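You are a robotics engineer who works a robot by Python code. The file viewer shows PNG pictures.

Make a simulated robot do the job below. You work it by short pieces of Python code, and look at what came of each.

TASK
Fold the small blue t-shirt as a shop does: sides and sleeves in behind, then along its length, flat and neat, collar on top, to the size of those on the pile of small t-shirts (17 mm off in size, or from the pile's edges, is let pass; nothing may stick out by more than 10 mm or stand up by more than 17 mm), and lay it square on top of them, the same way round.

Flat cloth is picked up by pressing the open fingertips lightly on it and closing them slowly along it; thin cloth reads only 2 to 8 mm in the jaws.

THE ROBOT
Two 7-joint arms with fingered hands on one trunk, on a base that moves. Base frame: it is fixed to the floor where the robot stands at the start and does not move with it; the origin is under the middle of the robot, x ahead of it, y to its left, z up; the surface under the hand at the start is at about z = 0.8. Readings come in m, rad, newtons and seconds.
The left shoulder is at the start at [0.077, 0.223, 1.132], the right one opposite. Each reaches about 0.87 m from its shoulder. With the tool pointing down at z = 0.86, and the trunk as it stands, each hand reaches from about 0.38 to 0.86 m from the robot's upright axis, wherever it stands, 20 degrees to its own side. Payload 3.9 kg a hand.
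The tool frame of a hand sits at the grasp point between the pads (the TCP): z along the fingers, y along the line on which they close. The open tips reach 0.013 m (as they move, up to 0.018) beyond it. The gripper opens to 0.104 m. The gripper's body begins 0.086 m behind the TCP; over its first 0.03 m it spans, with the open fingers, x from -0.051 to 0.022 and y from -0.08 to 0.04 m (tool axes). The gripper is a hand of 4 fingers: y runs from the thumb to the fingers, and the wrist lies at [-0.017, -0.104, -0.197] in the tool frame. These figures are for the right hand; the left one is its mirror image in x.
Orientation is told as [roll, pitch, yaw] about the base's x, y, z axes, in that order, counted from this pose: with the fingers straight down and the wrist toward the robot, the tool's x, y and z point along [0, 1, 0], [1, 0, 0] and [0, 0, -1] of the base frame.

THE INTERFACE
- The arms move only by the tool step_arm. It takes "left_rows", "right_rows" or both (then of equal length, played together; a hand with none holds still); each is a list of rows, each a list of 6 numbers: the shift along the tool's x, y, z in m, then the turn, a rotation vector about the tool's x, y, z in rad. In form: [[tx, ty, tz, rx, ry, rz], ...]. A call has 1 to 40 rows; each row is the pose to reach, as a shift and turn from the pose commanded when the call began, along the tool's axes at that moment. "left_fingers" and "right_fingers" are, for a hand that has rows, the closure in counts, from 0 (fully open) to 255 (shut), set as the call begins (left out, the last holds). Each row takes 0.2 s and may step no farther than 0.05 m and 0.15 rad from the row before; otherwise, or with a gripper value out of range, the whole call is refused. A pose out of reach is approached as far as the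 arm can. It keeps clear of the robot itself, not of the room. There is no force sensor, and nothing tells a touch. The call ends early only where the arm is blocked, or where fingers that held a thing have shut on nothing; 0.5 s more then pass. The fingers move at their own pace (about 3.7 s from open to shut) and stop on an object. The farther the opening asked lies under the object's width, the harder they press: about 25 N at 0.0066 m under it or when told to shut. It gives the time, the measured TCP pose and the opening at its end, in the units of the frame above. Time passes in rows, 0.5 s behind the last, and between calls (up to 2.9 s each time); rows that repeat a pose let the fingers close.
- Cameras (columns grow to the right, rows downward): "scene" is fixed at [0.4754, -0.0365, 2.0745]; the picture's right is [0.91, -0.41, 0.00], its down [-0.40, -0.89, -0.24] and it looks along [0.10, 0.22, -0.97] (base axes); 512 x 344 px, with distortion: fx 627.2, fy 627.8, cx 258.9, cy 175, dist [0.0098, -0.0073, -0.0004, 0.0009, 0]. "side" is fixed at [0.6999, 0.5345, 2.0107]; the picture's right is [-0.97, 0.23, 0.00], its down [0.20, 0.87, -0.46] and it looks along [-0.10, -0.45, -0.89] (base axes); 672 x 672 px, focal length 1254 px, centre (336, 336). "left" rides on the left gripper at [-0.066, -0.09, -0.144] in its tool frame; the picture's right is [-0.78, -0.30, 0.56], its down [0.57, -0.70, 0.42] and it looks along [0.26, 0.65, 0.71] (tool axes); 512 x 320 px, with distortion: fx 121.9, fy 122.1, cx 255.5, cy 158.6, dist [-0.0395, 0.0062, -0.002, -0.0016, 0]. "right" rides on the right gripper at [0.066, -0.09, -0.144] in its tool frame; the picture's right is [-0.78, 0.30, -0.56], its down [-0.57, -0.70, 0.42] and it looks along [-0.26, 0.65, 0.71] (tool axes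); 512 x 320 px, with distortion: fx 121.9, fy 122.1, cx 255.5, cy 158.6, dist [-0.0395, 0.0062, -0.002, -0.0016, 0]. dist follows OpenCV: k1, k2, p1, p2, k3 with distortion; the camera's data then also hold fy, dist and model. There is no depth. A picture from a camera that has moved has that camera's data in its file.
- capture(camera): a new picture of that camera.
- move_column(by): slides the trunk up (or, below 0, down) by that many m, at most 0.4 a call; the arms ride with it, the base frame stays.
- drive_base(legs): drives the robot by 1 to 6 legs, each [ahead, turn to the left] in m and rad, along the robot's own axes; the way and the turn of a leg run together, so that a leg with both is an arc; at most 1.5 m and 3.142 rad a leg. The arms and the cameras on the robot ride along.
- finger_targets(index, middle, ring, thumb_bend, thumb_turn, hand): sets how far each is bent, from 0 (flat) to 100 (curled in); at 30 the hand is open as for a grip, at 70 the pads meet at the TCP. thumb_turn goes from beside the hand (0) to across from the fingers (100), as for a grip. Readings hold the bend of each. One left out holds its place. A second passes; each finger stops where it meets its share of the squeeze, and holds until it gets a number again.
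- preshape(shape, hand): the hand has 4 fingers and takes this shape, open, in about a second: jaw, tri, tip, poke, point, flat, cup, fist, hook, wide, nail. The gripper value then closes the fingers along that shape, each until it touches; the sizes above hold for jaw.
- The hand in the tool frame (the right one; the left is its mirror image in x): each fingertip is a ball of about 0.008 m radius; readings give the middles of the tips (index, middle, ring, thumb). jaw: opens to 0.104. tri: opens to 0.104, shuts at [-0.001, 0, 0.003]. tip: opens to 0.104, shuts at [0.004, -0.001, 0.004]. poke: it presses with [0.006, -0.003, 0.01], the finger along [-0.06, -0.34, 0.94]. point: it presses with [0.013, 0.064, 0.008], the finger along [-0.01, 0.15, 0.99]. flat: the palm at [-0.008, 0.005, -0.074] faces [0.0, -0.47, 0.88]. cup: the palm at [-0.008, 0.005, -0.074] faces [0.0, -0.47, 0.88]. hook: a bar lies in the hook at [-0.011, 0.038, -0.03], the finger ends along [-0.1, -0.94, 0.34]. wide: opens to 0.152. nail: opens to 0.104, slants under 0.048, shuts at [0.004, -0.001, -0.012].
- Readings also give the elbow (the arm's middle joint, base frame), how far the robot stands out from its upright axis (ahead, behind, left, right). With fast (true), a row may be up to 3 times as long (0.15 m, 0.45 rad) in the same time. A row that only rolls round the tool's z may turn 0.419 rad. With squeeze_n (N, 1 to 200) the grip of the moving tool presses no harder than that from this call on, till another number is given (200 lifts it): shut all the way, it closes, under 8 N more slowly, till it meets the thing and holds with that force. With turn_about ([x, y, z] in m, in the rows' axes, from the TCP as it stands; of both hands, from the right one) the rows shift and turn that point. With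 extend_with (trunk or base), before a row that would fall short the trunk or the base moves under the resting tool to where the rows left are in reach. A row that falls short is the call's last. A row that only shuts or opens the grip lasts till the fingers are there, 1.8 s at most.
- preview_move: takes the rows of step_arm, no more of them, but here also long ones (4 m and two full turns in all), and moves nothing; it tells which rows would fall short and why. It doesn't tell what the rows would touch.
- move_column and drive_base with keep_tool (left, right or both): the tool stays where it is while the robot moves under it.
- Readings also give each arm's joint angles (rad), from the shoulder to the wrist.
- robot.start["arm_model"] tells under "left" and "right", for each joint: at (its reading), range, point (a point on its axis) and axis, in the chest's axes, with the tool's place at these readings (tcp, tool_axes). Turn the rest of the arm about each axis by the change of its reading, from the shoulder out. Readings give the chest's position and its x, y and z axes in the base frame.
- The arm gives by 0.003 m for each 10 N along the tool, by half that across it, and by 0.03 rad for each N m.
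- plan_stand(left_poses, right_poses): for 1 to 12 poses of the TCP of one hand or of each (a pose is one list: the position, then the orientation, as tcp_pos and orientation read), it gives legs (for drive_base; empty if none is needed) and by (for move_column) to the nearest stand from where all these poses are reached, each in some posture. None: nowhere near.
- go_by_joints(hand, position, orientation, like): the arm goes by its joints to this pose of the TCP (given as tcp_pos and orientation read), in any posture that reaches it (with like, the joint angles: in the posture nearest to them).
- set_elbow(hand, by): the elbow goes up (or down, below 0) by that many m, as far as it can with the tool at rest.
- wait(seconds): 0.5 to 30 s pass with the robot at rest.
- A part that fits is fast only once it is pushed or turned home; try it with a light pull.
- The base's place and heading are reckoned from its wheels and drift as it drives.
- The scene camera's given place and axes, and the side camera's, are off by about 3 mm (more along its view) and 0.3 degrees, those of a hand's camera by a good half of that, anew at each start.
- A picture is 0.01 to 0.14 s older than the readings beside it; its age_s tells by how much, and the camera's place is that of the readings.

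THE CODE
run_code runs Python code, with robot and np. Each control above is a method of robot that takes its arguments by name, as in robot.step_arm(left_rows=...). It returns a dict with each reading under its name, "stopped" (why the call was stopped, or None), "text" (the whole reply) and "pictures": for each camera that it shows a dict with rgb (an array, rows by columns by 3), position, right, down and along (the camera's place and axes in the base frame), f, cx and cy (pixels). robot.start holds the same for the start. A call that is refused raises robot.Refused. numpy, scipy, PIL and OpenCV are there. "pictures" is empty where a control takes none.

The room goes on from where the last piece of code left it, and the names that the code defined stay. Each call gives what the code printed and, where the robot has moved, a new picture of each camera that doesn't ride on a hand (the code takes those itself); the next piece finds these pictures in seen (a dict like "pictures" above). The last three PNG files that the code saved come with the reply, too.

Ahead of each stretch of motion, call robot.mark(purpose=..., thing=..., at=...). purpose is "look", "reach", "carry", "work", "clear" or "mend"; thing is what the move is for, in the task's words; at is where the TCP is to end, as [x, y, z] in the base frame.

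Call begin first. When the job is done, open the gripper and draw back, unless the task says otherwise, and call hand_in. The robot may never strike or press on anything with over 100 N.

Request:
begin()

```text
The code runs in /workdir/runs/start0.
time: 0.0
left_tcp_pos: [0.4929, 0.3852, 1.1149]
left_orientation: [0.005, -0.002, 0.002]
left_opening: 0.1037
left_shape: jaw
left_bend: [30.0, 30.0, 30.0, 30.0, 98.0]
left_fingertips: [[-0.0115, 0.0592, 0.0022], [0.0115, 0.0602, 0.0037], [0.0352, 0.0597, 0.0001], [0.0, -0.0596, 0.0013]]
left_joint angles: [0.34, 1.216, 0.351, 2.162, 1.248, -1.787, 0.525]
left_elbow: [0.159, 0.4921, 1.0591]
right_tcp_pos: [0.6025, -0.1303, 1.1014]
right_orientation: [0.0, 0.003, -0.005]
right_opening: 0.1037
right_shape: jaw
right_bend: [30.0, 30.0, 30.0, 30.0, 98.0]
right_fingertips: [[0.012, 0.0593, 0.0021], [-0.0105, 0.0593, 0.0045], [-0.0352, 0.0586, 0.0001], [-0.0002, -0.0602, 0.001]]
right_joint angles: [1.337, 1.063, -0.737, 1.627, -1.969, 1.576, -2.384]
right_elbow: [0.312, -0.4051, 1.172]
trunk travel left (down, up): [-0.583, 0.357]
robot x, y, heading: [0.0021, 0.0006, -0.0]
stands out: [0.68, 0.24, 0.57, 0.48]
chest position: [-0.0001, 0.0002, 1.1307]
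chest axes: [[1.0, 0.0, -0.0002], [0.0, 1.0, -0.0001], [0.0002, 0.0001, 1.0]]
at 0 s; pictures: scene, side
```

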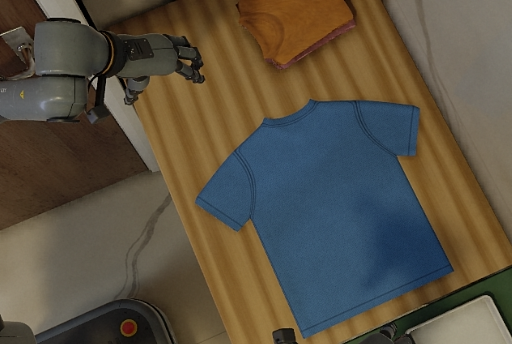

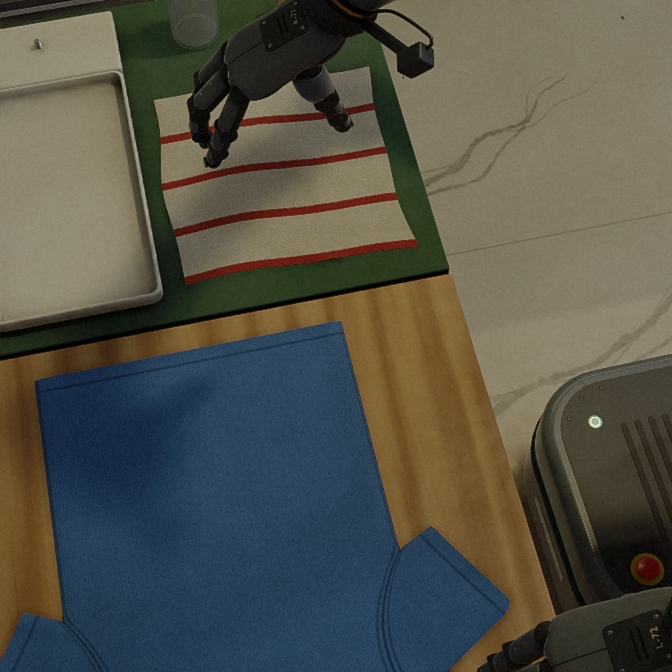

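```python
import numpy as np, cv2, os
from PIL import Image
print(robot.start.keys())
print(robot.start['text'])
P={}
for c in ['scene','side','left','right']:
    r=robot.capture(camera=c)
    p=r['pictures'][c]
    P[c]=p
    print(c,{k:(v if k!='rgb' else v.shape) for k,v in p.items()})
Image.fromarray(P['scene']['rgb']).resize((1536,1032),Image.BICUBIC).save('scene3.png')
Image.fromarray(P['left']['rgb']).resize((1536,960),Image.BICUBIC).save('left3.png')
Image.fromarray(P['right']['rgb']).resize((1536,960),Image.BICUBIC).save('right3.png')
print(robot.start['arm_model'])
```

```text
dict_keys(['stopped', 'text', 'time', 'left_tcp_pos', 'left_orientation', 'left_opening', 'left_shape', 'left_bend', 'left_fingertips', 'left_joint angles', 'left_elbow', 'right_tcp_pos', 'right_orientation', 'right_opening', 'right_shape', 'right_bend', 'right_fingertips', 'right_joint angles', 'right_elbow', 'trunk travel left (down, up)', 'robot x, y, heading', 'stands out', 'chest position', 'chest axes', 'pictures', 'arm_model'])
time: 0.0
left_tcp_pos: [0.4929, 0.3852, 1.1149]
left_orientation: [0.005, -0.002, 0.002]
left_opening: 0.1037
left_shape: jaw
left_bend: [30.0, 30.0, 30.0, 30.0, 98.0]
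left_fingertips: [[-0.0115, 0.0592, 0.0022], [0.0115, 0.0602, 0.0037], [0.0352, 0.0597, 0.0001], [0.0, -0.0596, 0.0013]]
left_joint angles: [0.34, 1.216, 0.351, 2.162, 1.248, -1.787, 0.525]
left_elbow: [0.159, 0.4921, 1.0591]
right_tcp_pos: [0.6025, -0.1303, 1.1014]
right_orientation: [0.0, 0.003, -0.005]
right_opening: 0.1037
right_shape: jaw
right_bend: [30.0, 30.0, 30.0, 30.0, 98.0]
right_fingertips: [[0.012, 0.0593, 0.0021], [-0.0105, 0.0593, 0.0045], [-0.0352, 0.0586, 0.0001], [-0.0002, -0.0602, 0.001]]
right_joint angles: [1.337, 1.063, -0.737, 1.627, -1.969, 1.576, -2.384]
right_elbow: [0.312, -0.4051, 1.172]
trunk travel left (down, up): [-0.583, 0.357]
robot x, y, heading: [0.0021, 0.0006, -0.0]
stands out: [0.68, 0.24, 0.57, 0.48]
chest position: [-0.0001, 0.0002, 1.1307]
chest axes: [[1.0, 0.0, -0.0002], [0.0, 1.0, -0.0001], [0.0002, 0.0001, 1.0]]
scene {'position': array([ 0.4754, -0.0365,  2.0745]), 'right': array([ 0.9133, -0.4073,  0.    ]), 'down': array([-0.3953, -0.8862, -0.2416]), 'along': array([ 0.0984,  0.2206, -0.9704]), 'f': 627.2, 'cx': 258.9, 'cy': 175.0, 'fy': 627.8, 'dist': array([ 0.0098, -0.0073, -0.0004,  0.0009,  0.    ]), 'model': 'radial', 'age_s': 0.079, 'rgb': (344, 512, 3)}
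side {'position': array([0.6999, 0.5345, 2.0107]), 'right': array([-0.9743,  0.2252,  0.    ]), 'down': array([ 0.2001,  0.8659, -0.4585]), 'along': array([-0.1032, -0.4467, -0.8887]), 'f': 1254.0, 'cx': 336.0, 'cy': 336.0, 'age_s': 0.06, 'rgb': (672, 672, 3)}
left {'position': array([0.402 , 0.3175, 1.2585]), 'right': array([-0.294 , -0.7735, -0.5615]), 'down': array([-0.7015,  0.5736, -0.423 ]), 'along': array([ 0.6493,  0.2695, -0.7112]), 'f': 121.9, 'cx': 255.5, 'cy': 158.6, 'fy': 122.1, 'dist': array([-0.0395,  0.0062, -0.002 , -0.0016,  0.    ]), 'model': 'radial', 'age_s': 0.044, 'rgb': (320, 512, 3)}
right {'position': array([ 0.5138, -0.0638,  1.2461]), 'right': array([ 0.2942, -0.7775,  0.5558]), 'down': array([-0.7055, -0.569 , -0.4225]), 'along': array([ 0.6448, -0.2678, -0.7159]), 'f': 121.9, 'cx': 255.5, 'cy': 158.6, 'fy': 122.1, 'dist': array([-0.0395,  0.0062, -0.002 , -0.0016,  0.    ]), 'model': 'radial', 'age_s': 0.028, 'rgb': (320, 512, 3)}
{'left': {'at': [0.34069, 1.21702, 0.35011, 2.16281, 1.24808, -1.78687, 0.52447], 'range': [[-1.15192, 2.96706], [-0.40143, 2.56563], [-2.56563, 2.56563], [0.03491, 2.51327], [-2.86234, 2.86234], [-2.00713, 2.00713], [-3.00197, 3.00197]], 'point': [[0.0698, 0.1535, 0.0001], [0.0767, 0.2226, 0.0012], [0.0943, 0.3031, -0.0259], [0.1591, 0.4918, -0.0712], [0.2368, 0.4616, 0.0051], [0.3879, 0.4007, 0.1812], [0.421, 0.4009, 0.1373]], 'axis': [[0.0001, -0.9553, -0.2956], [0.9425, -0.0987, 0.3193], [-0.2032, -0.9278, 0.3129], [0.5726, -0.3719, -0.7307], [-0.5457, 0.4923, -0.6782], [-0.3988, -0.8643, -0.3065], [-0.6029, -0.0048, 0.7978]], 'slides': [False, False, False, False, False, False, False], 'tcp': [0.4926, 0.385, -0.0153], 'tool_axes': [[-0.0009, 1.0, 0.0053], [1.0, 0.0009, 0.0013], [0.0013, 0.0053, -1.0]]}, 'right':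 {'at': [1.3371, 1.06343, -0.73566, 1.627, -1.96873, 1.57638, -2.38429], 'range': [[-1.15192, 2.96706], [-0.40143, 2.56563], [-2.56563, 2.56563], [0.03491, 2.51327], [-2.86234, 2.86234], [-2.00713, 2.00713], [-3.00197, 3.00197]], 'point': [[0.0698, -0.1536, 0.0001], [0.0898, -0.2185, 0.0152], [0.1507, -0.2801, 0.019], [0.3116, -0.4046, 0.0413], [0.397, -0.3501, 0.0913], [0.4984, -0.1468, 0.168], [0.5314, -0.1469, 0.124]], 'axis': [[-0.0001, -0.9554, 0.2955], [-0.2313, -0.2874, -0.9295], [0.7028, -0.71, 0.0446], [-0.3435, -0.2837, 0.8953], [0.5825, 0.6834, 0.4401], [-0.546, 0.7301, -0.4109], [0.5989, -0.0029, -0.8009]], 'slides': [False, False, False, False, False, False, False], 'tcp': [0.6022, -0.1304, -0.0289], 'tool_axes': [[0.0057, 1.0, 0.0007], [1.0, -0.0057, -0.0037], [-0.0037, 0.0007, -1.0]]}}
at 0 s; pictures: scene3.png, left3.png, right3.png
```

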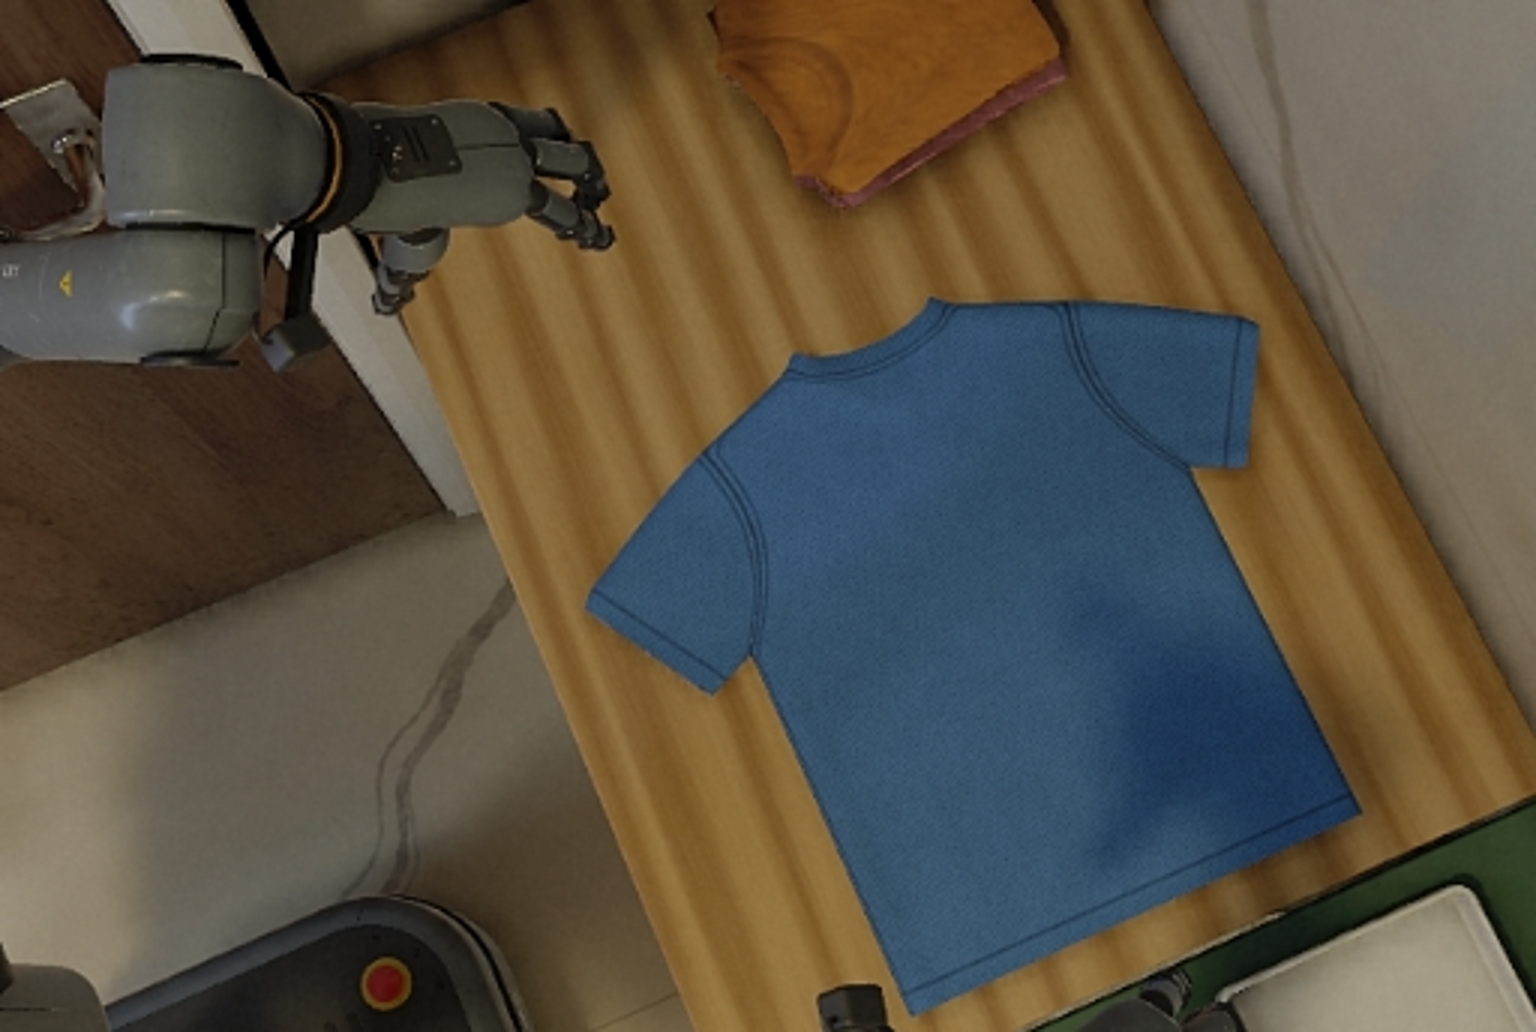

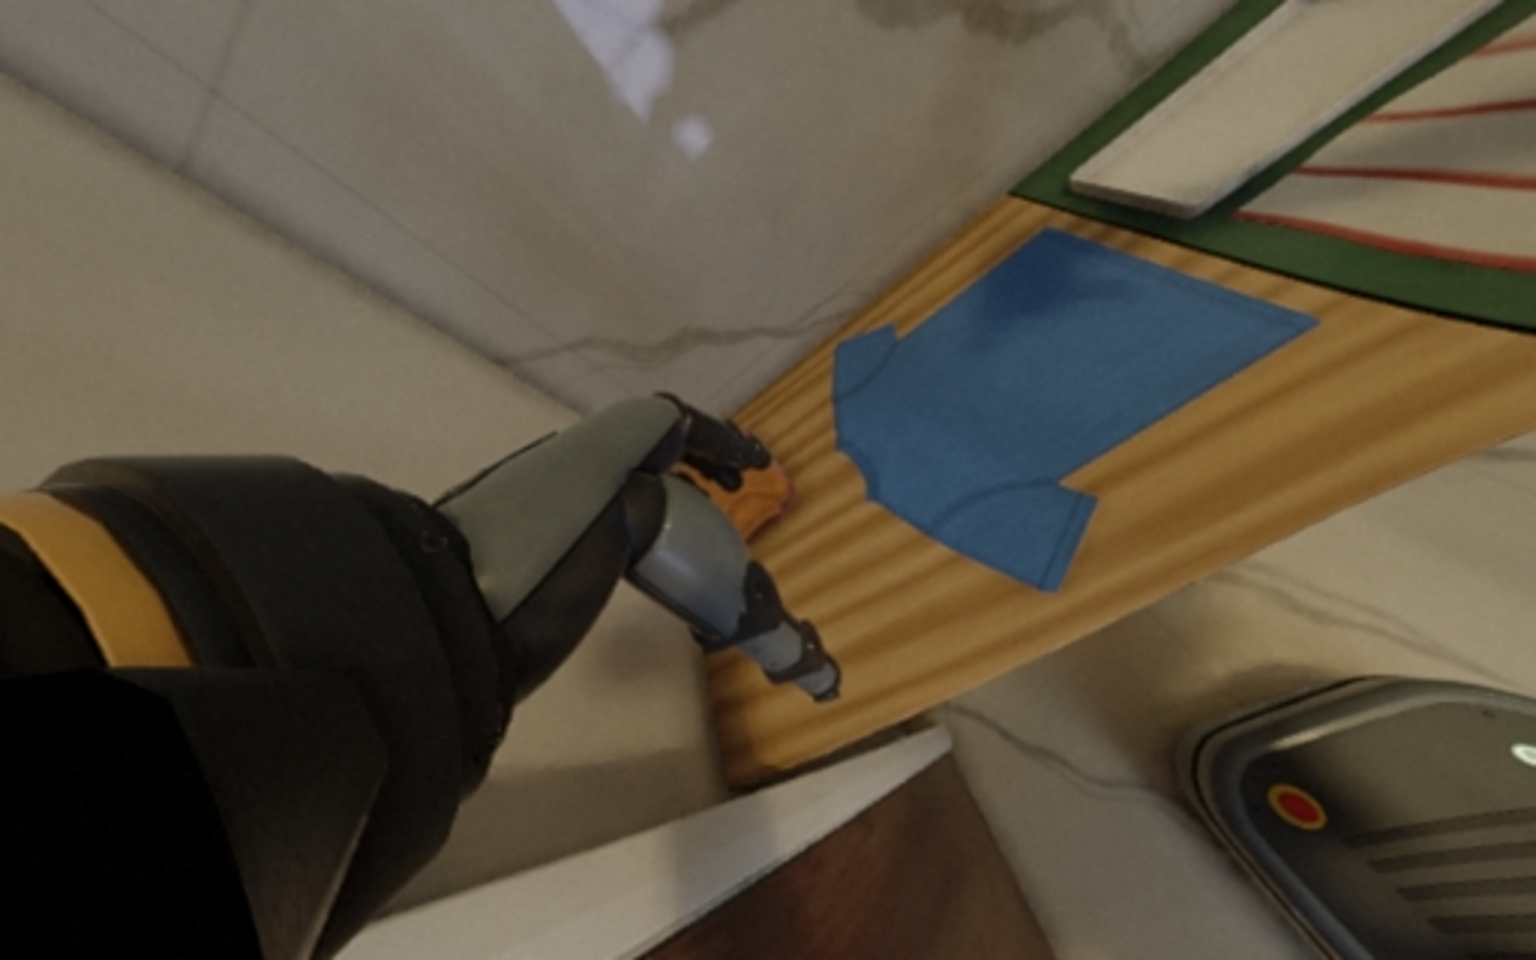

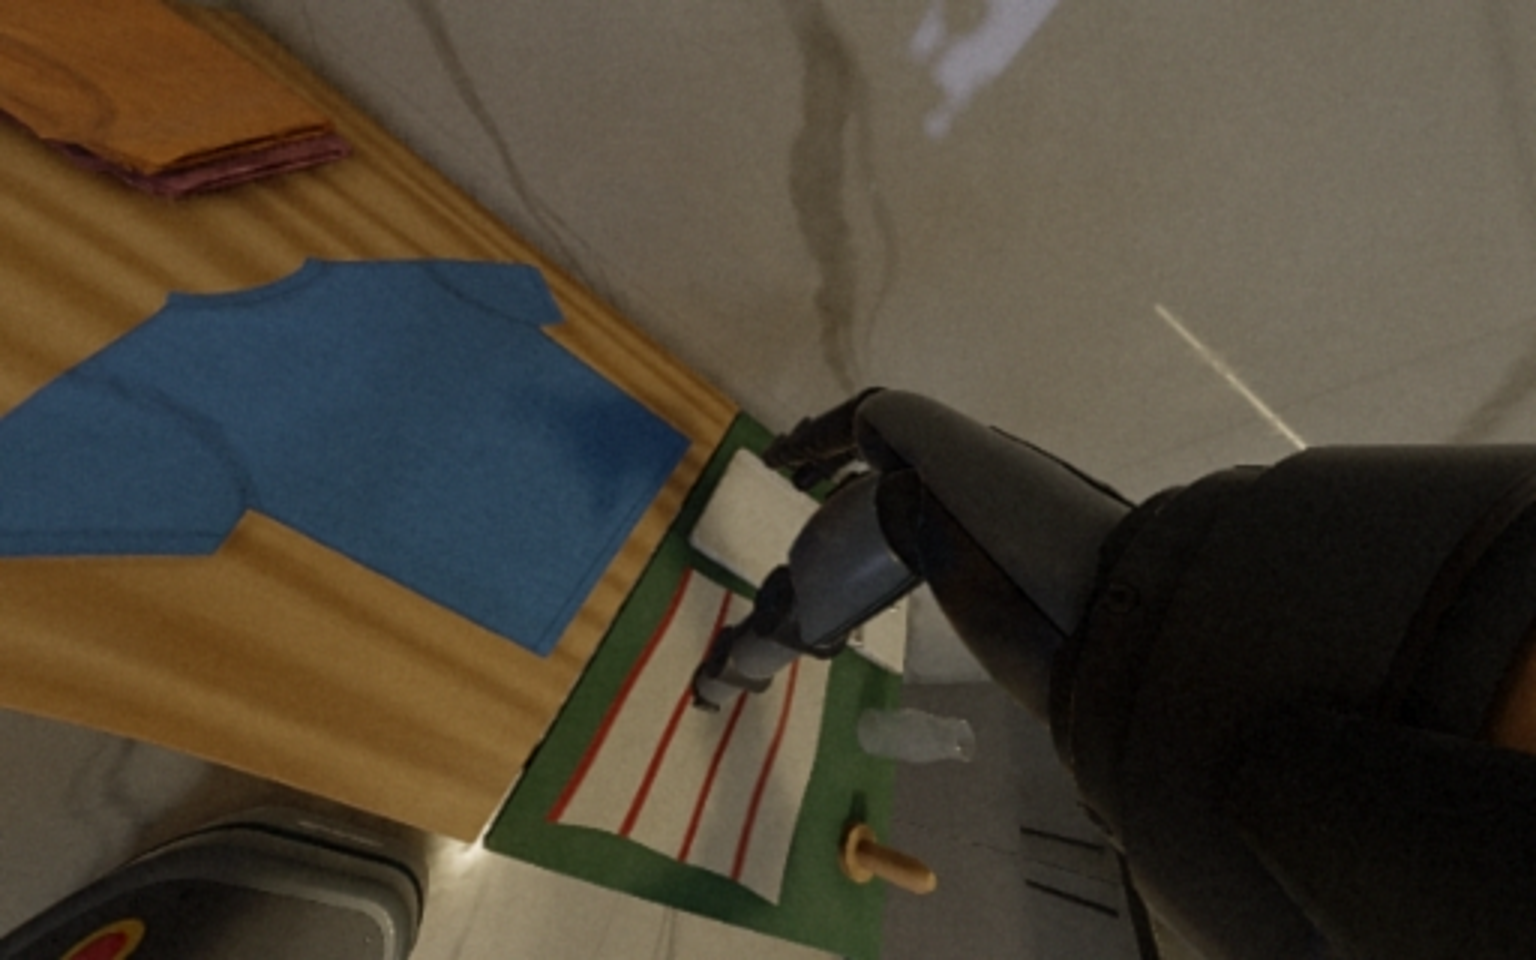

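```python
def K_of(p):
    return np.array([[p['f'],0,p['cx']],[0,p.get('fy',p['f']),p['cy']],[0,0,1.]])
def D_of(p): return np.array(p.get('dist',np.zeros(5)),float)
def R_of(p): return np.array([p['right'],p['down'],p['along']],float)
def ray(p,uv):
    n=cv2.undistortPointsIter(np.array([[uv]],float),K_of(p),D_of(p),None,None,(3,100,1e-9))[0,0]
    d=R_of(p).T@np.array([n[0],n[1],1.]); return np.array(p['position']),d/np.linalg.norm(d)
def onz(p,uv,z):
    o,d=ray(p,uv); return o+d*(z-o[2])/d[2]
def proj(p,X):
    X=np.atleast_2d(X).astype(float); c=(X-p['position'])@R_of(p).T
    x=c[:,0]/c[:,2]; y=c[:,1]/c[:,2]; k1,k2,p1,p2,k3=D_of(p); r2=x*x+y*y
    s=1+k1*r2+k2*r2**2+k3*r2**3
    xd=x*s+2*p1*x*y+p2*(r2+2*x*x); yd=y*s+p1*(r2+2*y*y)+2*p2*x*y
    uv=np.stack([p['f']*xd+p['cx'],p.get('fy',p['f'])*yd+p['cy']],1)
    uv[c[:,2]<=0.01]=-1e4
    return uv
def tri(obs):
    A=np.zeros((3,3));b=np.zeros(3);rs=[]
    for p,uv in obs:
        o,d=ray(p,uv); M=np.eye(3)-np.outer(d,d);A+=M;b+=M@o;rs.append((o,M))
    X=np.linalg.solve(A,b); return X,[round(float(np.linalg.norm(M@(X-o))),4) for o,M in rs]
def ortho(p,z,xr=(0.35,1.1),yr=(-0.1,0.85),s=0.001,grid=True,gain=1.3):
    # image: up = +x, left = +y
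    xs=np.arange(xr[1],xr[0],-s); ys=np.arange(yr[1],yr[0],-s)
    Y,X=np.meshgrid(ys,xs); pts=np.stack([X.ravel(),Y.ravel(),np.full(X.size,z)],1)
    uv=proj(p,pts).astype(np.float32)
    im=cv2.remap(p['rgb'],uv[:,0].reshape(X.shape),uv[:,1].reshape(X.shape),cv2.INTER_CUBIC)
    im=np.clip(im*gain,0,255).astype(np.uint8)
    if grid:
        ov=im.copy()
        for x in np.arange(np.ceil(xr[0]*20)/20,xr[1],0.05):
            r=int(round((xr[1]-x)/s)); cv2.line(ov,(0,r),(im.shape[1],r),(255,255,255),1); cv2.putText(im,'%.2f'%x,(2,r-2),0,0.4,(255,255,0),1); cv2.putText(ov,'%.2f'%x,(2,r-2),0,0.4,(255,255,0),1)
        for y in np.arange(np.ceil(yr[0]*20)/20,yr[1],0.05):
            c=int(round((yr[1]-y)/s)); cv2.line(ov,(c,0),(c,im.shape[0]),(255,255,255),1); cv2.putText(im,'%.2f'%y,(c+2,12),0,0.4,(255,255,0),1); cv2.putText(ov,'%.2f'%y,(c+2,12),0,0.4,(255,255,0),1)
        im=cv2.addWeighted(im,0.75,ov,0.25,0)
    return im
def save(im,n): Image.fromarray(im).save(n)
def s3(u,v): return ((u+0.5)/3-0.5,(v+0.5)/3-0.5)
sc,sd=P['scene'],P['side']
for nm,a,b in [('hem near',s3(912,1017),(341.5,321.5)),('hem far',s3(1362,812),(35.5,380.5)),('sleeve near low',s3(713,695),(431,526)),('sleeve near top',s3(585,605),(510,602)),('pit near',s3(752,655),(400,550)),('pit far',s3(1191,468),(63,621)),('sleeve far low',s3(1247,467),(23,613))]:
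    print(nm,tri([(sc,a),(sd,b)]))
save(ortho(sc,0.8),'o_scene.png'); save(ortho(sd,0.8),'o_side.png'); save(ortho(P['right'],0.8),'o_right.png')
```

```text
hem near (array([ 0.55003571, -0.08489359,  0.80955434]), [0.0006, 0.0006])
hem far (array([ 0.88028099, -0.08729135,  0.81174928]), [0.0017, 0.0017])
sleeve near low (array([0.51587121, 0.16090417, 0.81083396]), [0.0004, 0.0004])
sleeve near top (array([0.46099794, 0.25303137, 0.81222028]), [0.0008, 0.0008])
pit near (array([0.55144052, 0.17620667, 0.80493895]), [0.0004, 0.0004])
pit far (array([0.88628102, 0.1720525 , 0.80537889]), [0.0011, 0.0011])
sleeve far low (array([0.92223851, 0.15632457, 0.80724626]), [0.0016, 0.0016])
at 0 s; pictures: o_scene.png, o_side.png, o_right.png
```

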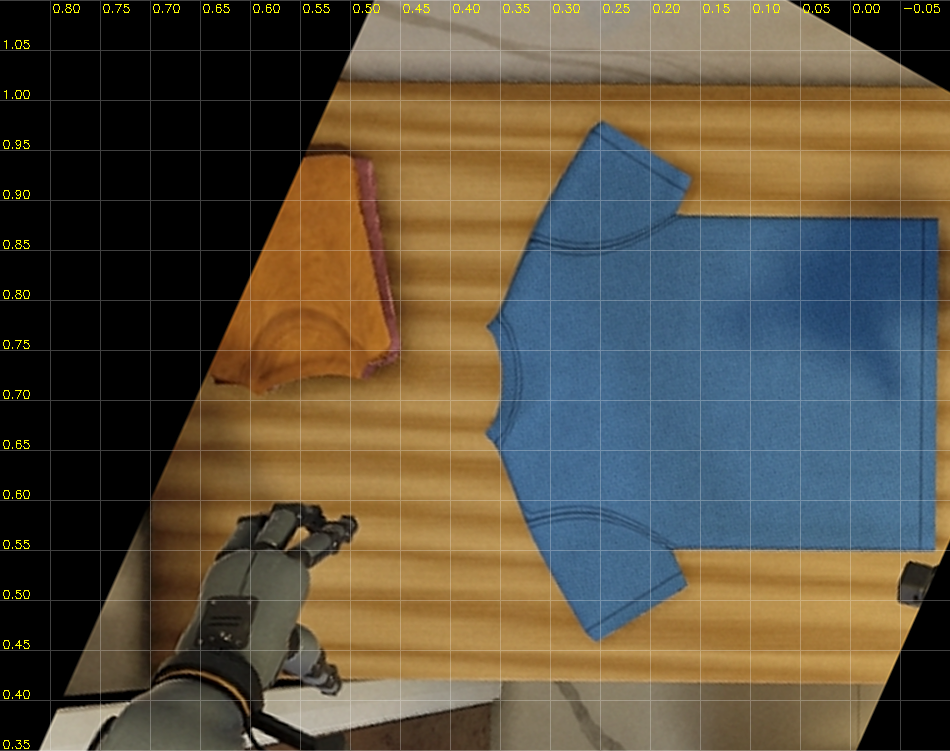

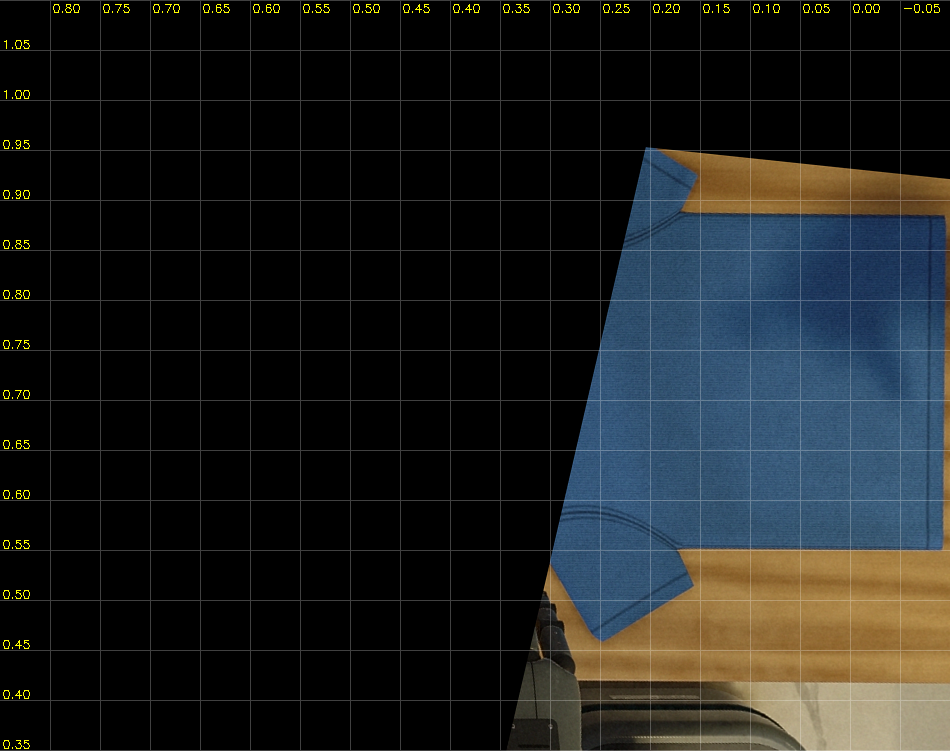

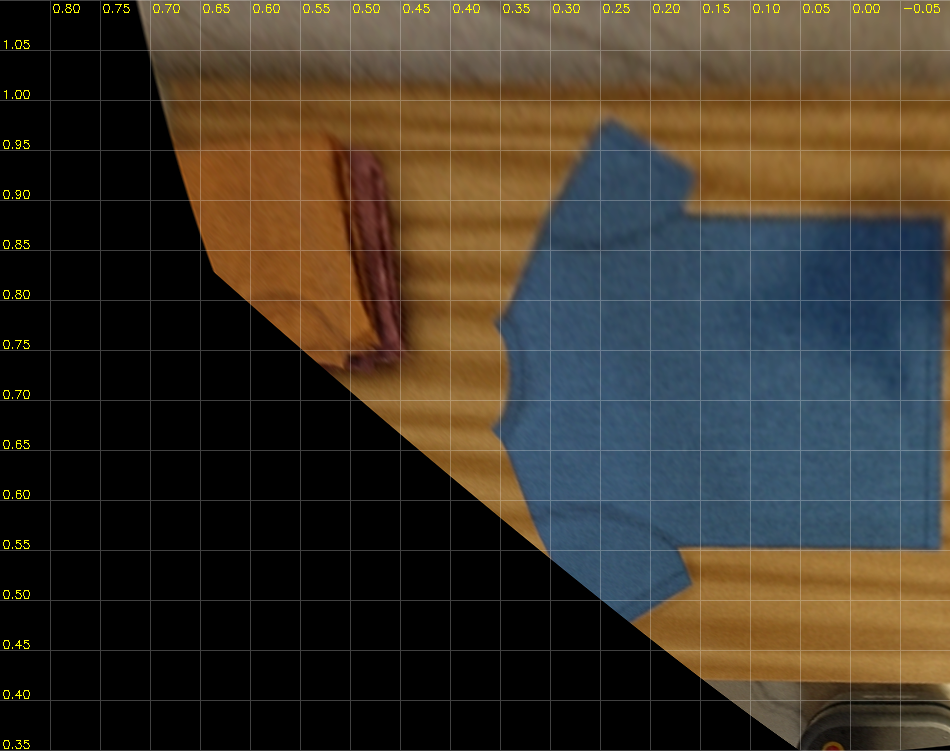

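```python
def cap(c,n=6):
    ps=[robot.capture(camera=c)['pictures'][c] for _ in range(n)]
    p=dict(ps[-1]); p['rgb']=np.clip(np.mean([q['rgb'].astype(float) for q in ps],0)+0.5,0,255).astype(np.uint8); return p
P0={c:cap(c,8) for c in ['scene','side','left','right']}
sc,sd,L,Rr=[P0[c] for c in ['scene','side','left','right']]
def crop(p,box,k=8,gain=1.5):
    im=np.clip(p['rgb'][box[1]:box[3],box[0]:box[2]]*gain,0,255).astype(np.uint8)
    return cv2.resize(im,None,fx=k,fy=k,interpolation=cv2.INTER_CUBIC)
save(crop(sc,(220,0,370,90),10),'c1.png'); save(crop(Rr,(0,0,130,80),10,1.8),'c2.png'); save(crop(L,(200,110,330,290),7,1.8),'c3.png')
for nm,uv in [('frame foot',(460,515)),('door foot',(0,690)),('door foot2',(440,515))]:
    print(nm,onz(sc,s3(*uv),0))
print('frame foot L',onz(L,s3(950,740),0))
print('table back-left edge',onz(sc,s3(340,75),0.805),onz(sc,s3(520,0),0.805))
print('table L cam',onz(L,s3(730,788),0.805),onz(L,s3(705,650),0.805))
print('estop',tri([(sc,s3(385,983)),(sd,(648,569)),(L,s3(1297,806))]))
for uv in [(380,897),(470,930),(525,1020),(250,960)]: print(onz(sc,s3(*uv),0.25))
for uv in [(530,450),(560,385),(672,358),(545,560)]: print(onz(sd,uv,0.25))
```

```text
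frame foot [0.36079874 0.59409545 0.        ]
door foot [-0.18034231  0.61573696  0.        ]
door foot2 [0.3400128  0.60336145 0.        ]
frame foot L [0.37789597 0.60084732 0.        ]
table back-left edge [0.44839617 0.69704413 0.805     ] [0.59298021 0.69965424 0.805     ]
table L cam [0.43048575 0.69566492 0.805     ] [0.60417912 0.69359374 0.805     ]
estop (array([0.14736107, 0.12355956, 0.25697974]), [0.0042, 0.0038, 0.0073])
[0.16619018 0.20033266 0.25      ]
[0.23307323 0.13687549 0.25      ]
[0.24958203 0.03925052 0.25      ]
[0.03300673 0.19583801 0.25      ]
[ 0.25377767 -0.0959547   0.25      ]
[ 0.17667336 -0.18918413  0.25      ]
[-0.00840188 -0.19426515  0.25      ]
[0.28296361 0.07284313 0.25      ]
at 0 s; pictures: c1.png, c2.png, c3.png
```

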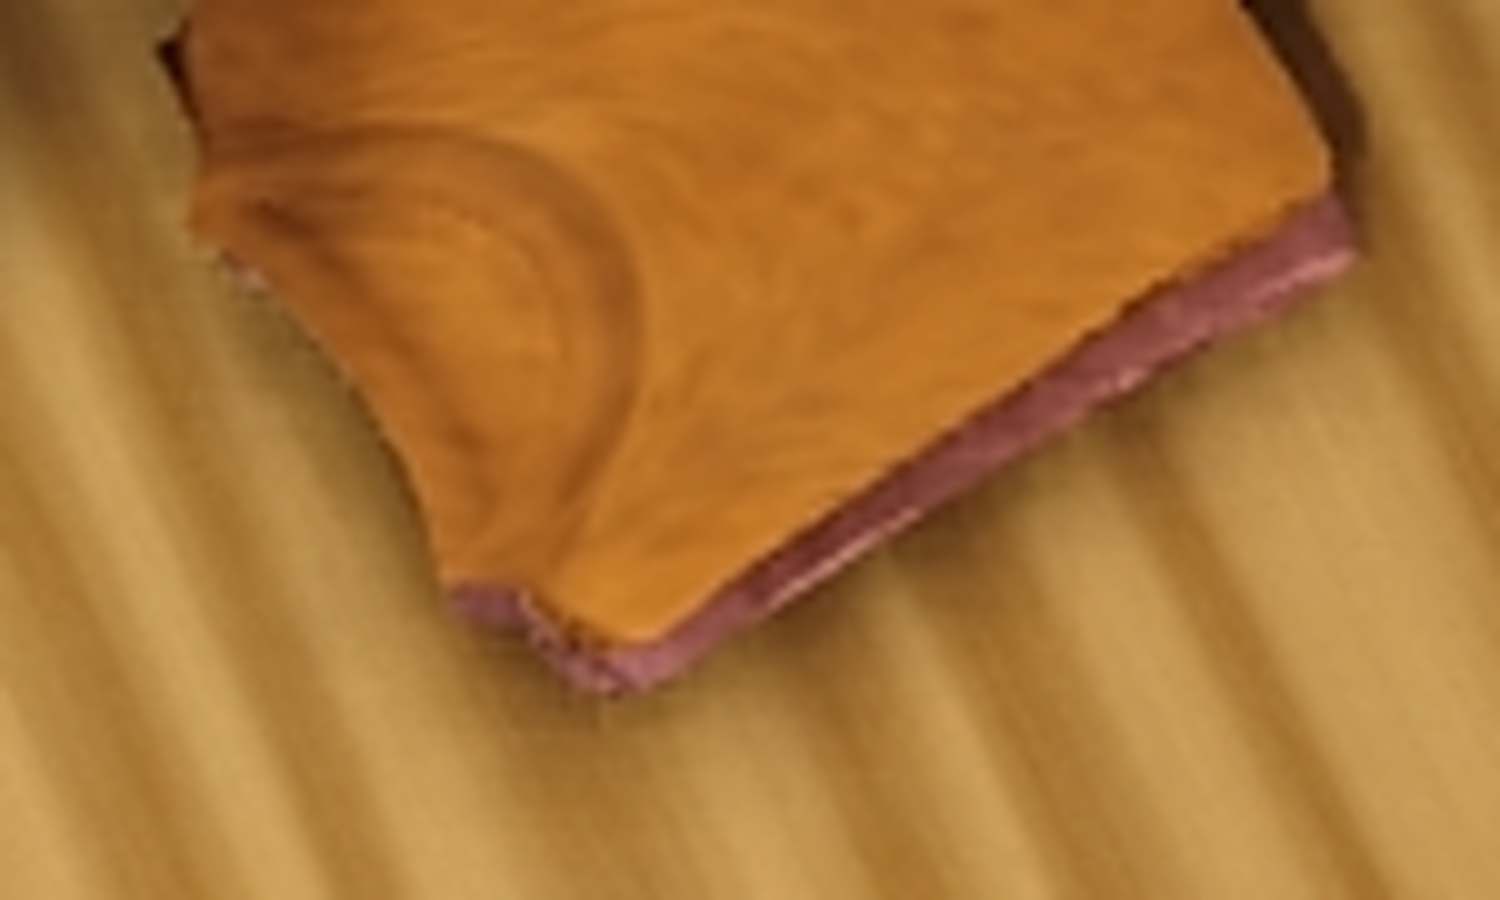

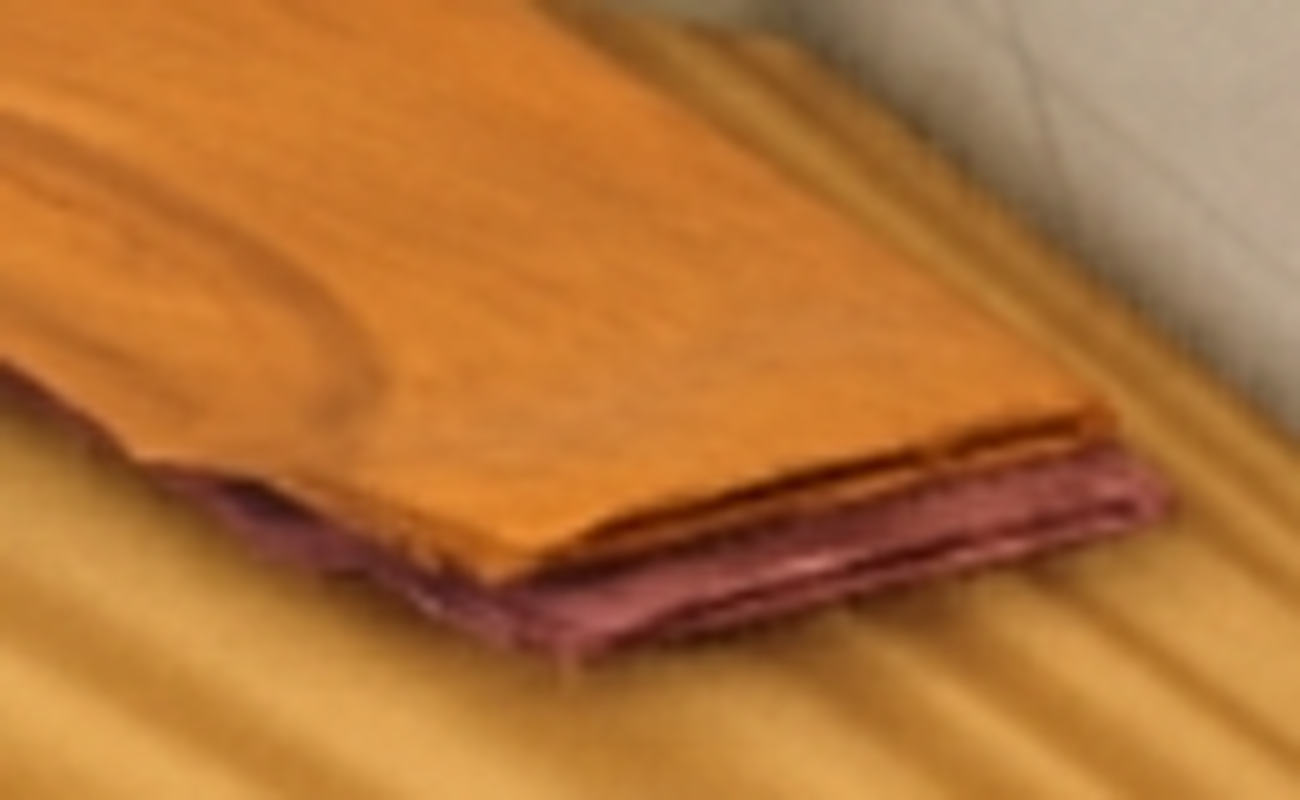

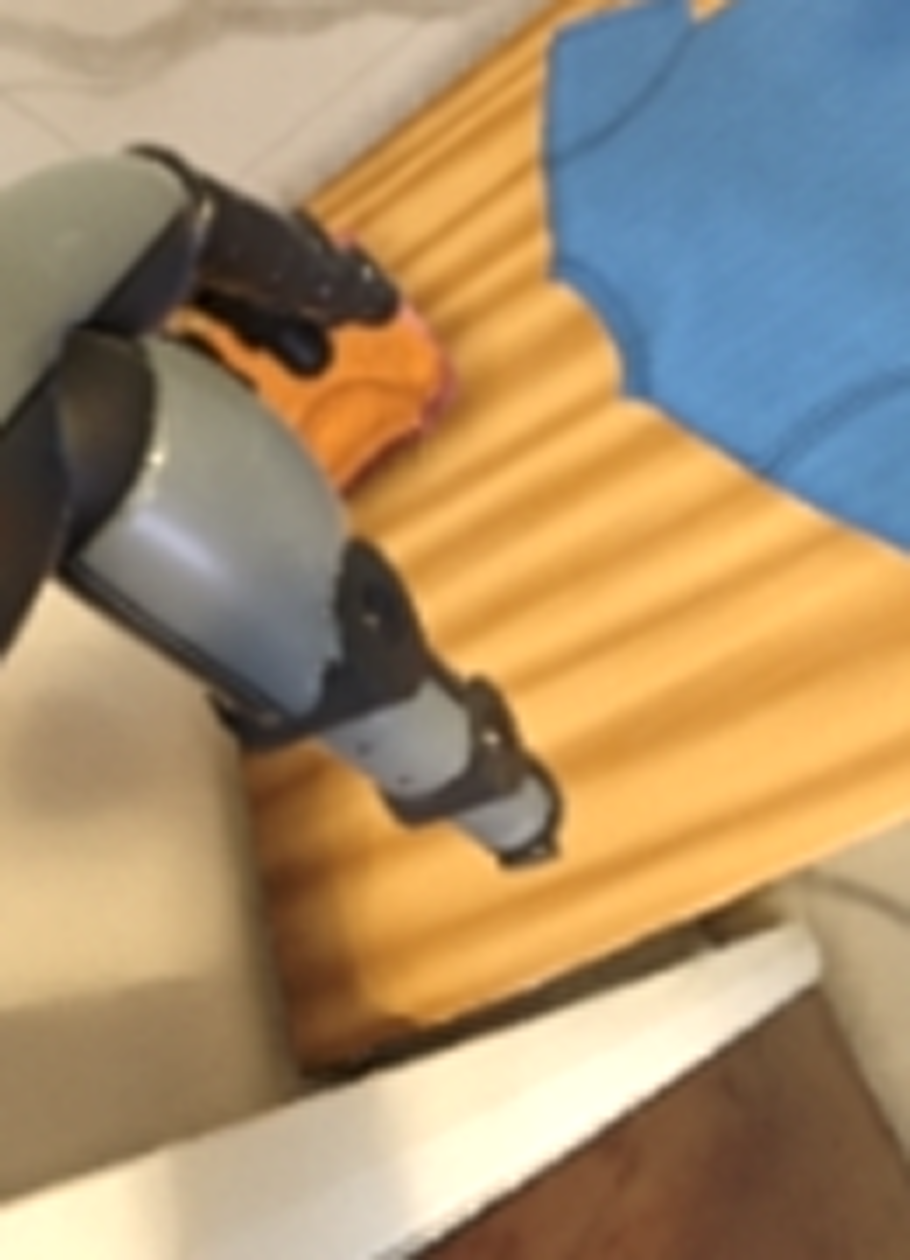

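```python
def ony(p,uv,y):
    o,d=ray(p,uv); return o+d*(y-o[1])/d[1]
np.set_printoptions(precision=4,suppress=True,linewidth=160)
print('wall-floor',onz(L,s3(0,70),0),onz(L,s3(500,360),0),onz(L,s3(580,410),0))
for uv in [(0,105),(65,80),(100,130),(70,145),(90,200),(20,240)]:
    print('handle',uv,ony(sc,s3(*uv),0.61),ony(sc,s3(*uv),0.55))
for uv in [(110,0),(215,0),(245,0),(440,510),(478,513)]:
    print('frame',uv,ony(sc,s3(*uv),0.595))
def cx(box,k): return lambda u,v:((u+0.5)/k-0.5+box[0],(v+0.5)/k-0.5+box[1])
a=cx((220,0),10); b=cx((0,0),10); c=cx((200,110),7)
print('orange near-right corner',tri([(sc,a(640,645)),(Rr,b(500,580))]))
print('orange far-right corner',tri([(sc,a(1330,175)),(Rr,b(1100,402))]))
print('orange collar tip right',tri([(sc,a(445,580)),(Rr,b(135,457))]))
print('pink far-right corner',tri([(sc,a(1352,255)),(Rr,b(1168,495))]))
print('pink near-right corner',tri([(sc,a(615,690)),(Rr,b(575,655))]))
print('collar low',tri([(sc,a(590,195)),(Rr,b(250,210))]))
save(crop(sc,(0,0,170,130),7,1.8),'c1.png')
save(crop(L,(100,200,512,320),3,2.0),'c2.png')
save(ortho(sc,0.84,xr=(0.65,1.0),yr=(0.4,0.72),s=0.0004),'c3.png')
```

```text
wall-floor [-2.3242 -1.3666  0.    ] [9.2511 5.6485 0.    ] [3.8099 2.3847 0.    ]
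handle (0, 105) [0.2654 0.61   1.0644] [0.2848 0.55   1.1582]
handle (65, 80) [0.3052 0.61   1.064 ] [0.321  0.55   1.1578]
handle (100, 130) [0.3032 0.61   0.9999] [0.3192 0.55   1.0996]
handle (70, 145) [0.2824 0.61   0.9966] [0.3003 0.55   1.0966]
handle (90, 200) [0.2689 0.61   0.9257] [0.2881 0.55   1.0323]
handle (20, 240) [0.2147 0.61   0.9111] [0.2389 0.55   1.0191]
frame (110, 0) [0.3565 0.595  1.1429]
frame (215, 0) [0.4065 0.595  1.1071]
frame (245, 0) [0.4215 0.595  1.0964]
frame (440, 510) [0.345  0.595  0.0444]
frame (478, 513) [ 0.3793  0.595  -0.0235]
orange near-right corner (array([0.7519, 0.4548, 0.8132]), [0.001, 0.001])
orange far-right corner (array([0.9345, 0.4864, 0.8283]), [0.0021, 0.0021])
orange collar tip right (array([0.7208, 0.482 , 0.8205]), [0.0018, 0.0018])
pink far-right corner (array([0.9403, 0.4765, 0.8037]), [0.0032, 0.0032])
pink near-right corner (array([0.7503, 0.4529, 0.7953]), [0.0032, 0.0032])
collar low (array([0.7906, 0.5465, 0.8276]), [0.0075, 0.0075])
at 0 s; pictures: c1.png, c2.png, c3.png
```

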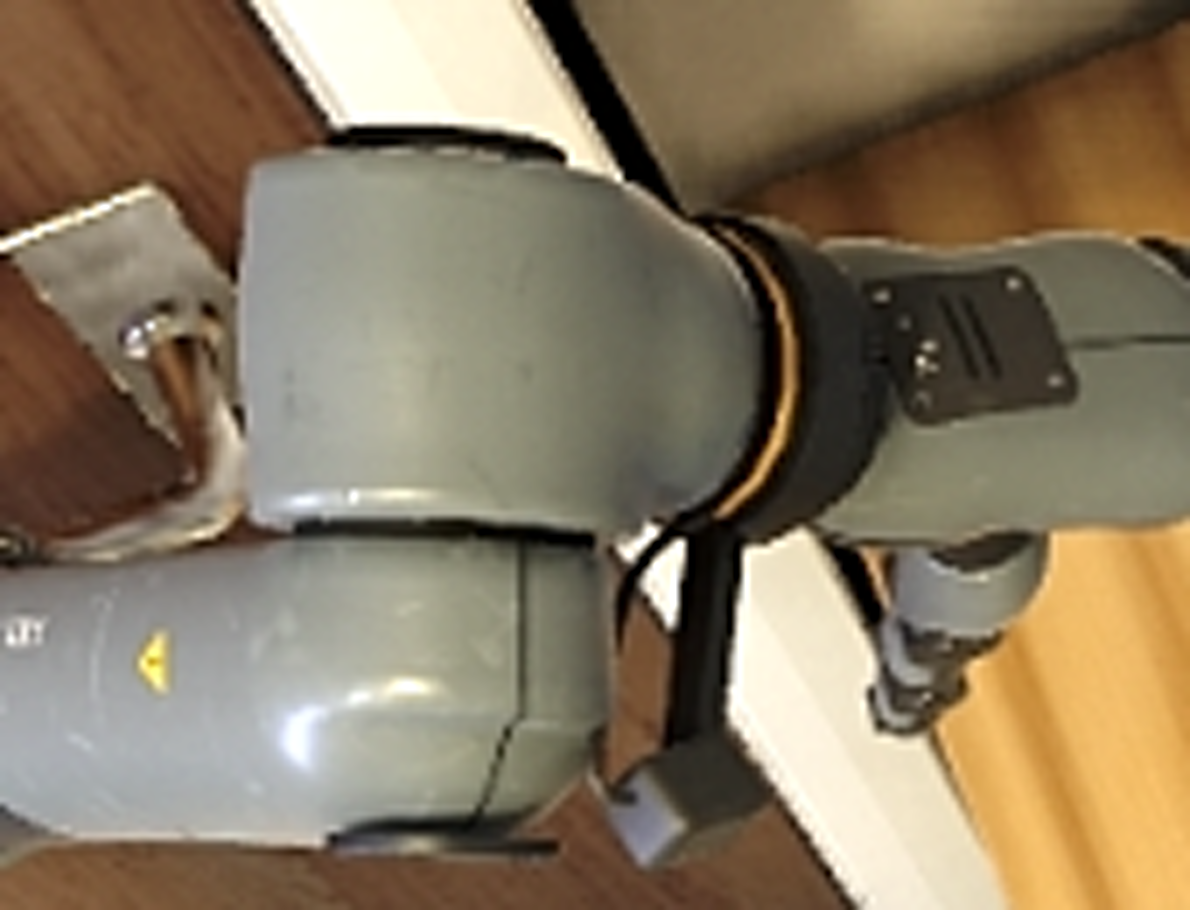

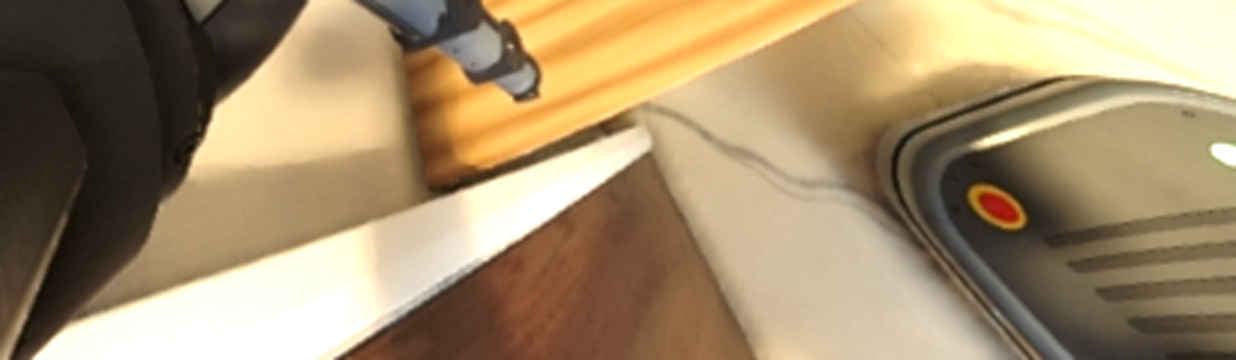

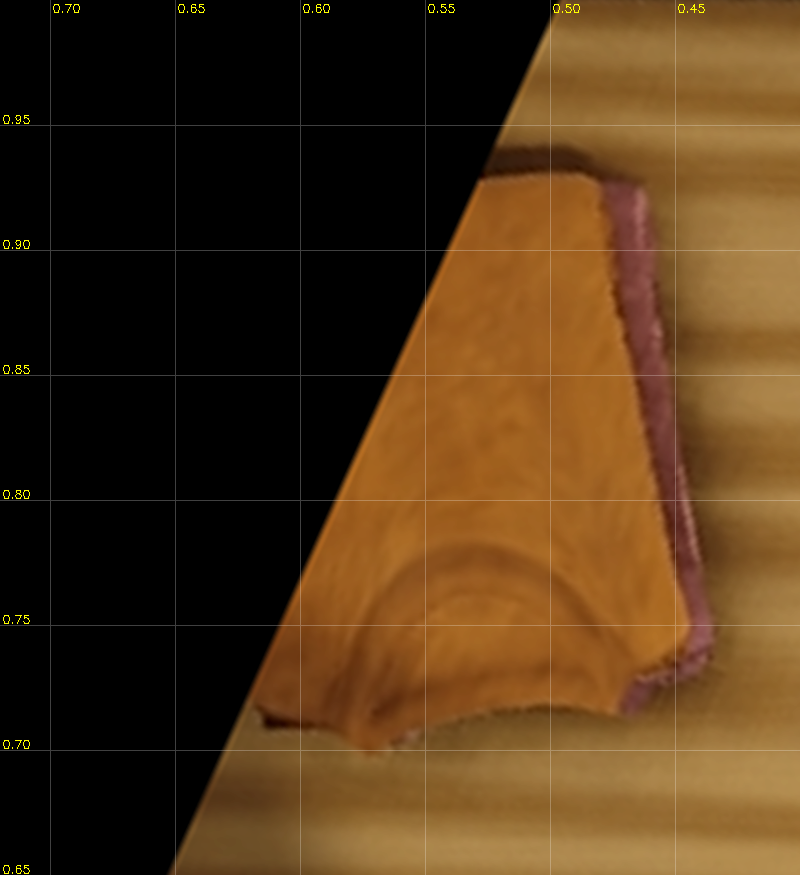

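```python
from scipy.spatial.transform import Rotation as Rot, Slerp
from scipy.optimize import least_squares
R0=np.array([[0,1,0],[1,0,0],[0,0,-1.]]).T
def RM(o): return Rot.from_euler('xyz',o).as_matrix()@R0
def OR(R): return Rot.from_matrix(R@R0.T).as_euler('xyz')
AM=robot.start['arm_model']
def fk(h,q):
    m=AM[h]; R=np.eye(3); t=np.zeros(3); pts=[]
    for i in range(7):
        p=np.array(m['point'][i]); a=np.array(m['axis'][i]); a=a/np.linalg.norm(a)
        pts.append(R@p+t)
        Ri=Rot.from_rotvec(a*(q[i]-m['at'][i])).as_matrix()
        t=R@(p-Ri@p)+t; R=R@Ri
    return R@np.array(m['tcp'])+t, R@np.array(m['tool_axes']).T, np.array(pts)
def chest(x,y,th,z=1.1307): return np.array([x,y,z]),Rot.from_euler('z',th).as_matrix()
def ik(h,pos,R,ch,q0,elb=None,w=0.02):
    c,C=ch; pl=C.T@(np.array(pos)-c); Rl=C.T@R; rg=np.array(AM[h]['range'])
    def f(q):
        p,Q,pts=fk(h,q); r=[(p-pl)*10,Rot.from_matrix(Q@Rl.T).as_rotvec()*3,(q-q0)*0.002]
        if elb is not None: r.append((C@pts[3]+c-elb)*w)
        return np.concatenate(r)
    s=least_squares(f,np.clip(q0,rg[:,0]+0.031,rg[:,1]-0.031),bounds=(rg[:,0]+0.03,rg[:,1]-0.03))
    p,Q,pts=fk(h,s.x); return s.x,np.linalg.norm(p-pl),np.linalg.norm(Rot.from_matrix(Q@Rl.T).as_rotvec()),pts@C.T+c
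S=robot.start
CMD={h:(np.array(S[h+'_tcp_pos']),RM(S[h+'_orientation'])) for h in ['left','right']}
def rows_of(h,poses):
    p0,Rc=CMD[h]
    return [list(map(float,np.r_[Rc.T@(np.array(p)-p0),Rot.from_matrix(Rc.T@R).as_rotvec()])) for p,R in poses]
for h,p in [('left',[0.49,0.25,0.82]),('right',[0.58,-0.055,0.82])]:
    q0=np.array(S[h+'_joint angles'])
    q,e,er,pts=ik(h,p,RM([0,0,0]),chest(0,0,0),q0); print(h,q,e,er,'elbow',pts[3],'wrist',pts[5])
    if h=='left':
        for el in [(0.15,0.4,0.9),(0.15,0.3,0.85),(0.2,0.4,1.3)]:
            q,e,er,pts=ik(h,p,RM([0,0,0]),chest(0,0,0),q0,np.array(el),0.2); print('  ',q,e,er,'elbow',pts[3])
r=robot.preview_move(left_rows=rows_of('left',[([0.49,0.25,0.82],RM([0,0,0]))]),right_rows=rows_of('right',[([0.58,-0.055,0.82],RM([0,0,0]))]))
print(r)
```

```text
left [-0.0219  0.8805 -0.3529  2.3018  0.3786 -1.3114  0.7716] 2.3500562519271738e-07 1.0199736209889777e-06 elbow [0.0919 0.4395 0.9382] wrist [0.3856 0.2668 1.0166]
   [-0.046   0.7112 -0.2917  2.2892  0.3163 -1.3816  0.6362] 2.9341528162926344e-05 7.180441563037841e-05 elbow [0.085  0.4056 0.9052]
   [-0.058   0.2727 -0.1566  2.2513  0.1134 -1.5106  0.2765] 3.08449864781547e-05 7.636269252366545e-05 elbow [0.0813 0.2968 0.8499]
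   [ 1.8444  1.5142 -2.5356  2.3103  0.2559 -0.6633  1.8952] 2.169341016616357e-05 5.6754771173921866e-05 elbow [0.2086 0.4661 1.2417]
right [ 0.9948  0.82   -1.0237  1.7197 -2.447   1.2688 -2.0407] 1.0167193179812271e-07 4.878011791510145e-07 elbow [ 0.3166 -0.3751  1.051 ] wrist [ 0.4756 -0.0719  1.0165]
{'stopped': None, 'text': 'every row is in reach\nleft fingertips at the last pose, as now bent (base frame): [[0.548, 0.238, 0.817], [0.549, 0.261, 0.816], [0.549, 0.285, 0.82], [0.429, 0.25, 0.819]]\nright fingertips at the last pose, as now bent (base frame): [[0.639, -0.043, 0.817], [0.64, -0.066, 0.816], [0.639, -0.09, 0.82], [0.52, -0.055, 0.819]]', 'every row is in reach': '', 'left fingertips at the last pose, as now bent (base frame)': [[0.548, 0.238, 0.817], [0.549, 0.261, 0.816], [0.549, 0.285, 0.82], [0.429, 0.25, 0.819]], 'right fingertips at the last pose, as now bent (base frame)': [[0.639, -0.043, 0.817], [0.64, -0.066, 0.816], [0.639, -0.09, 0.82], [0.52, -0.055, 0.819]], 'pictures': {}}
at 0 s; pictures: scene, side
```

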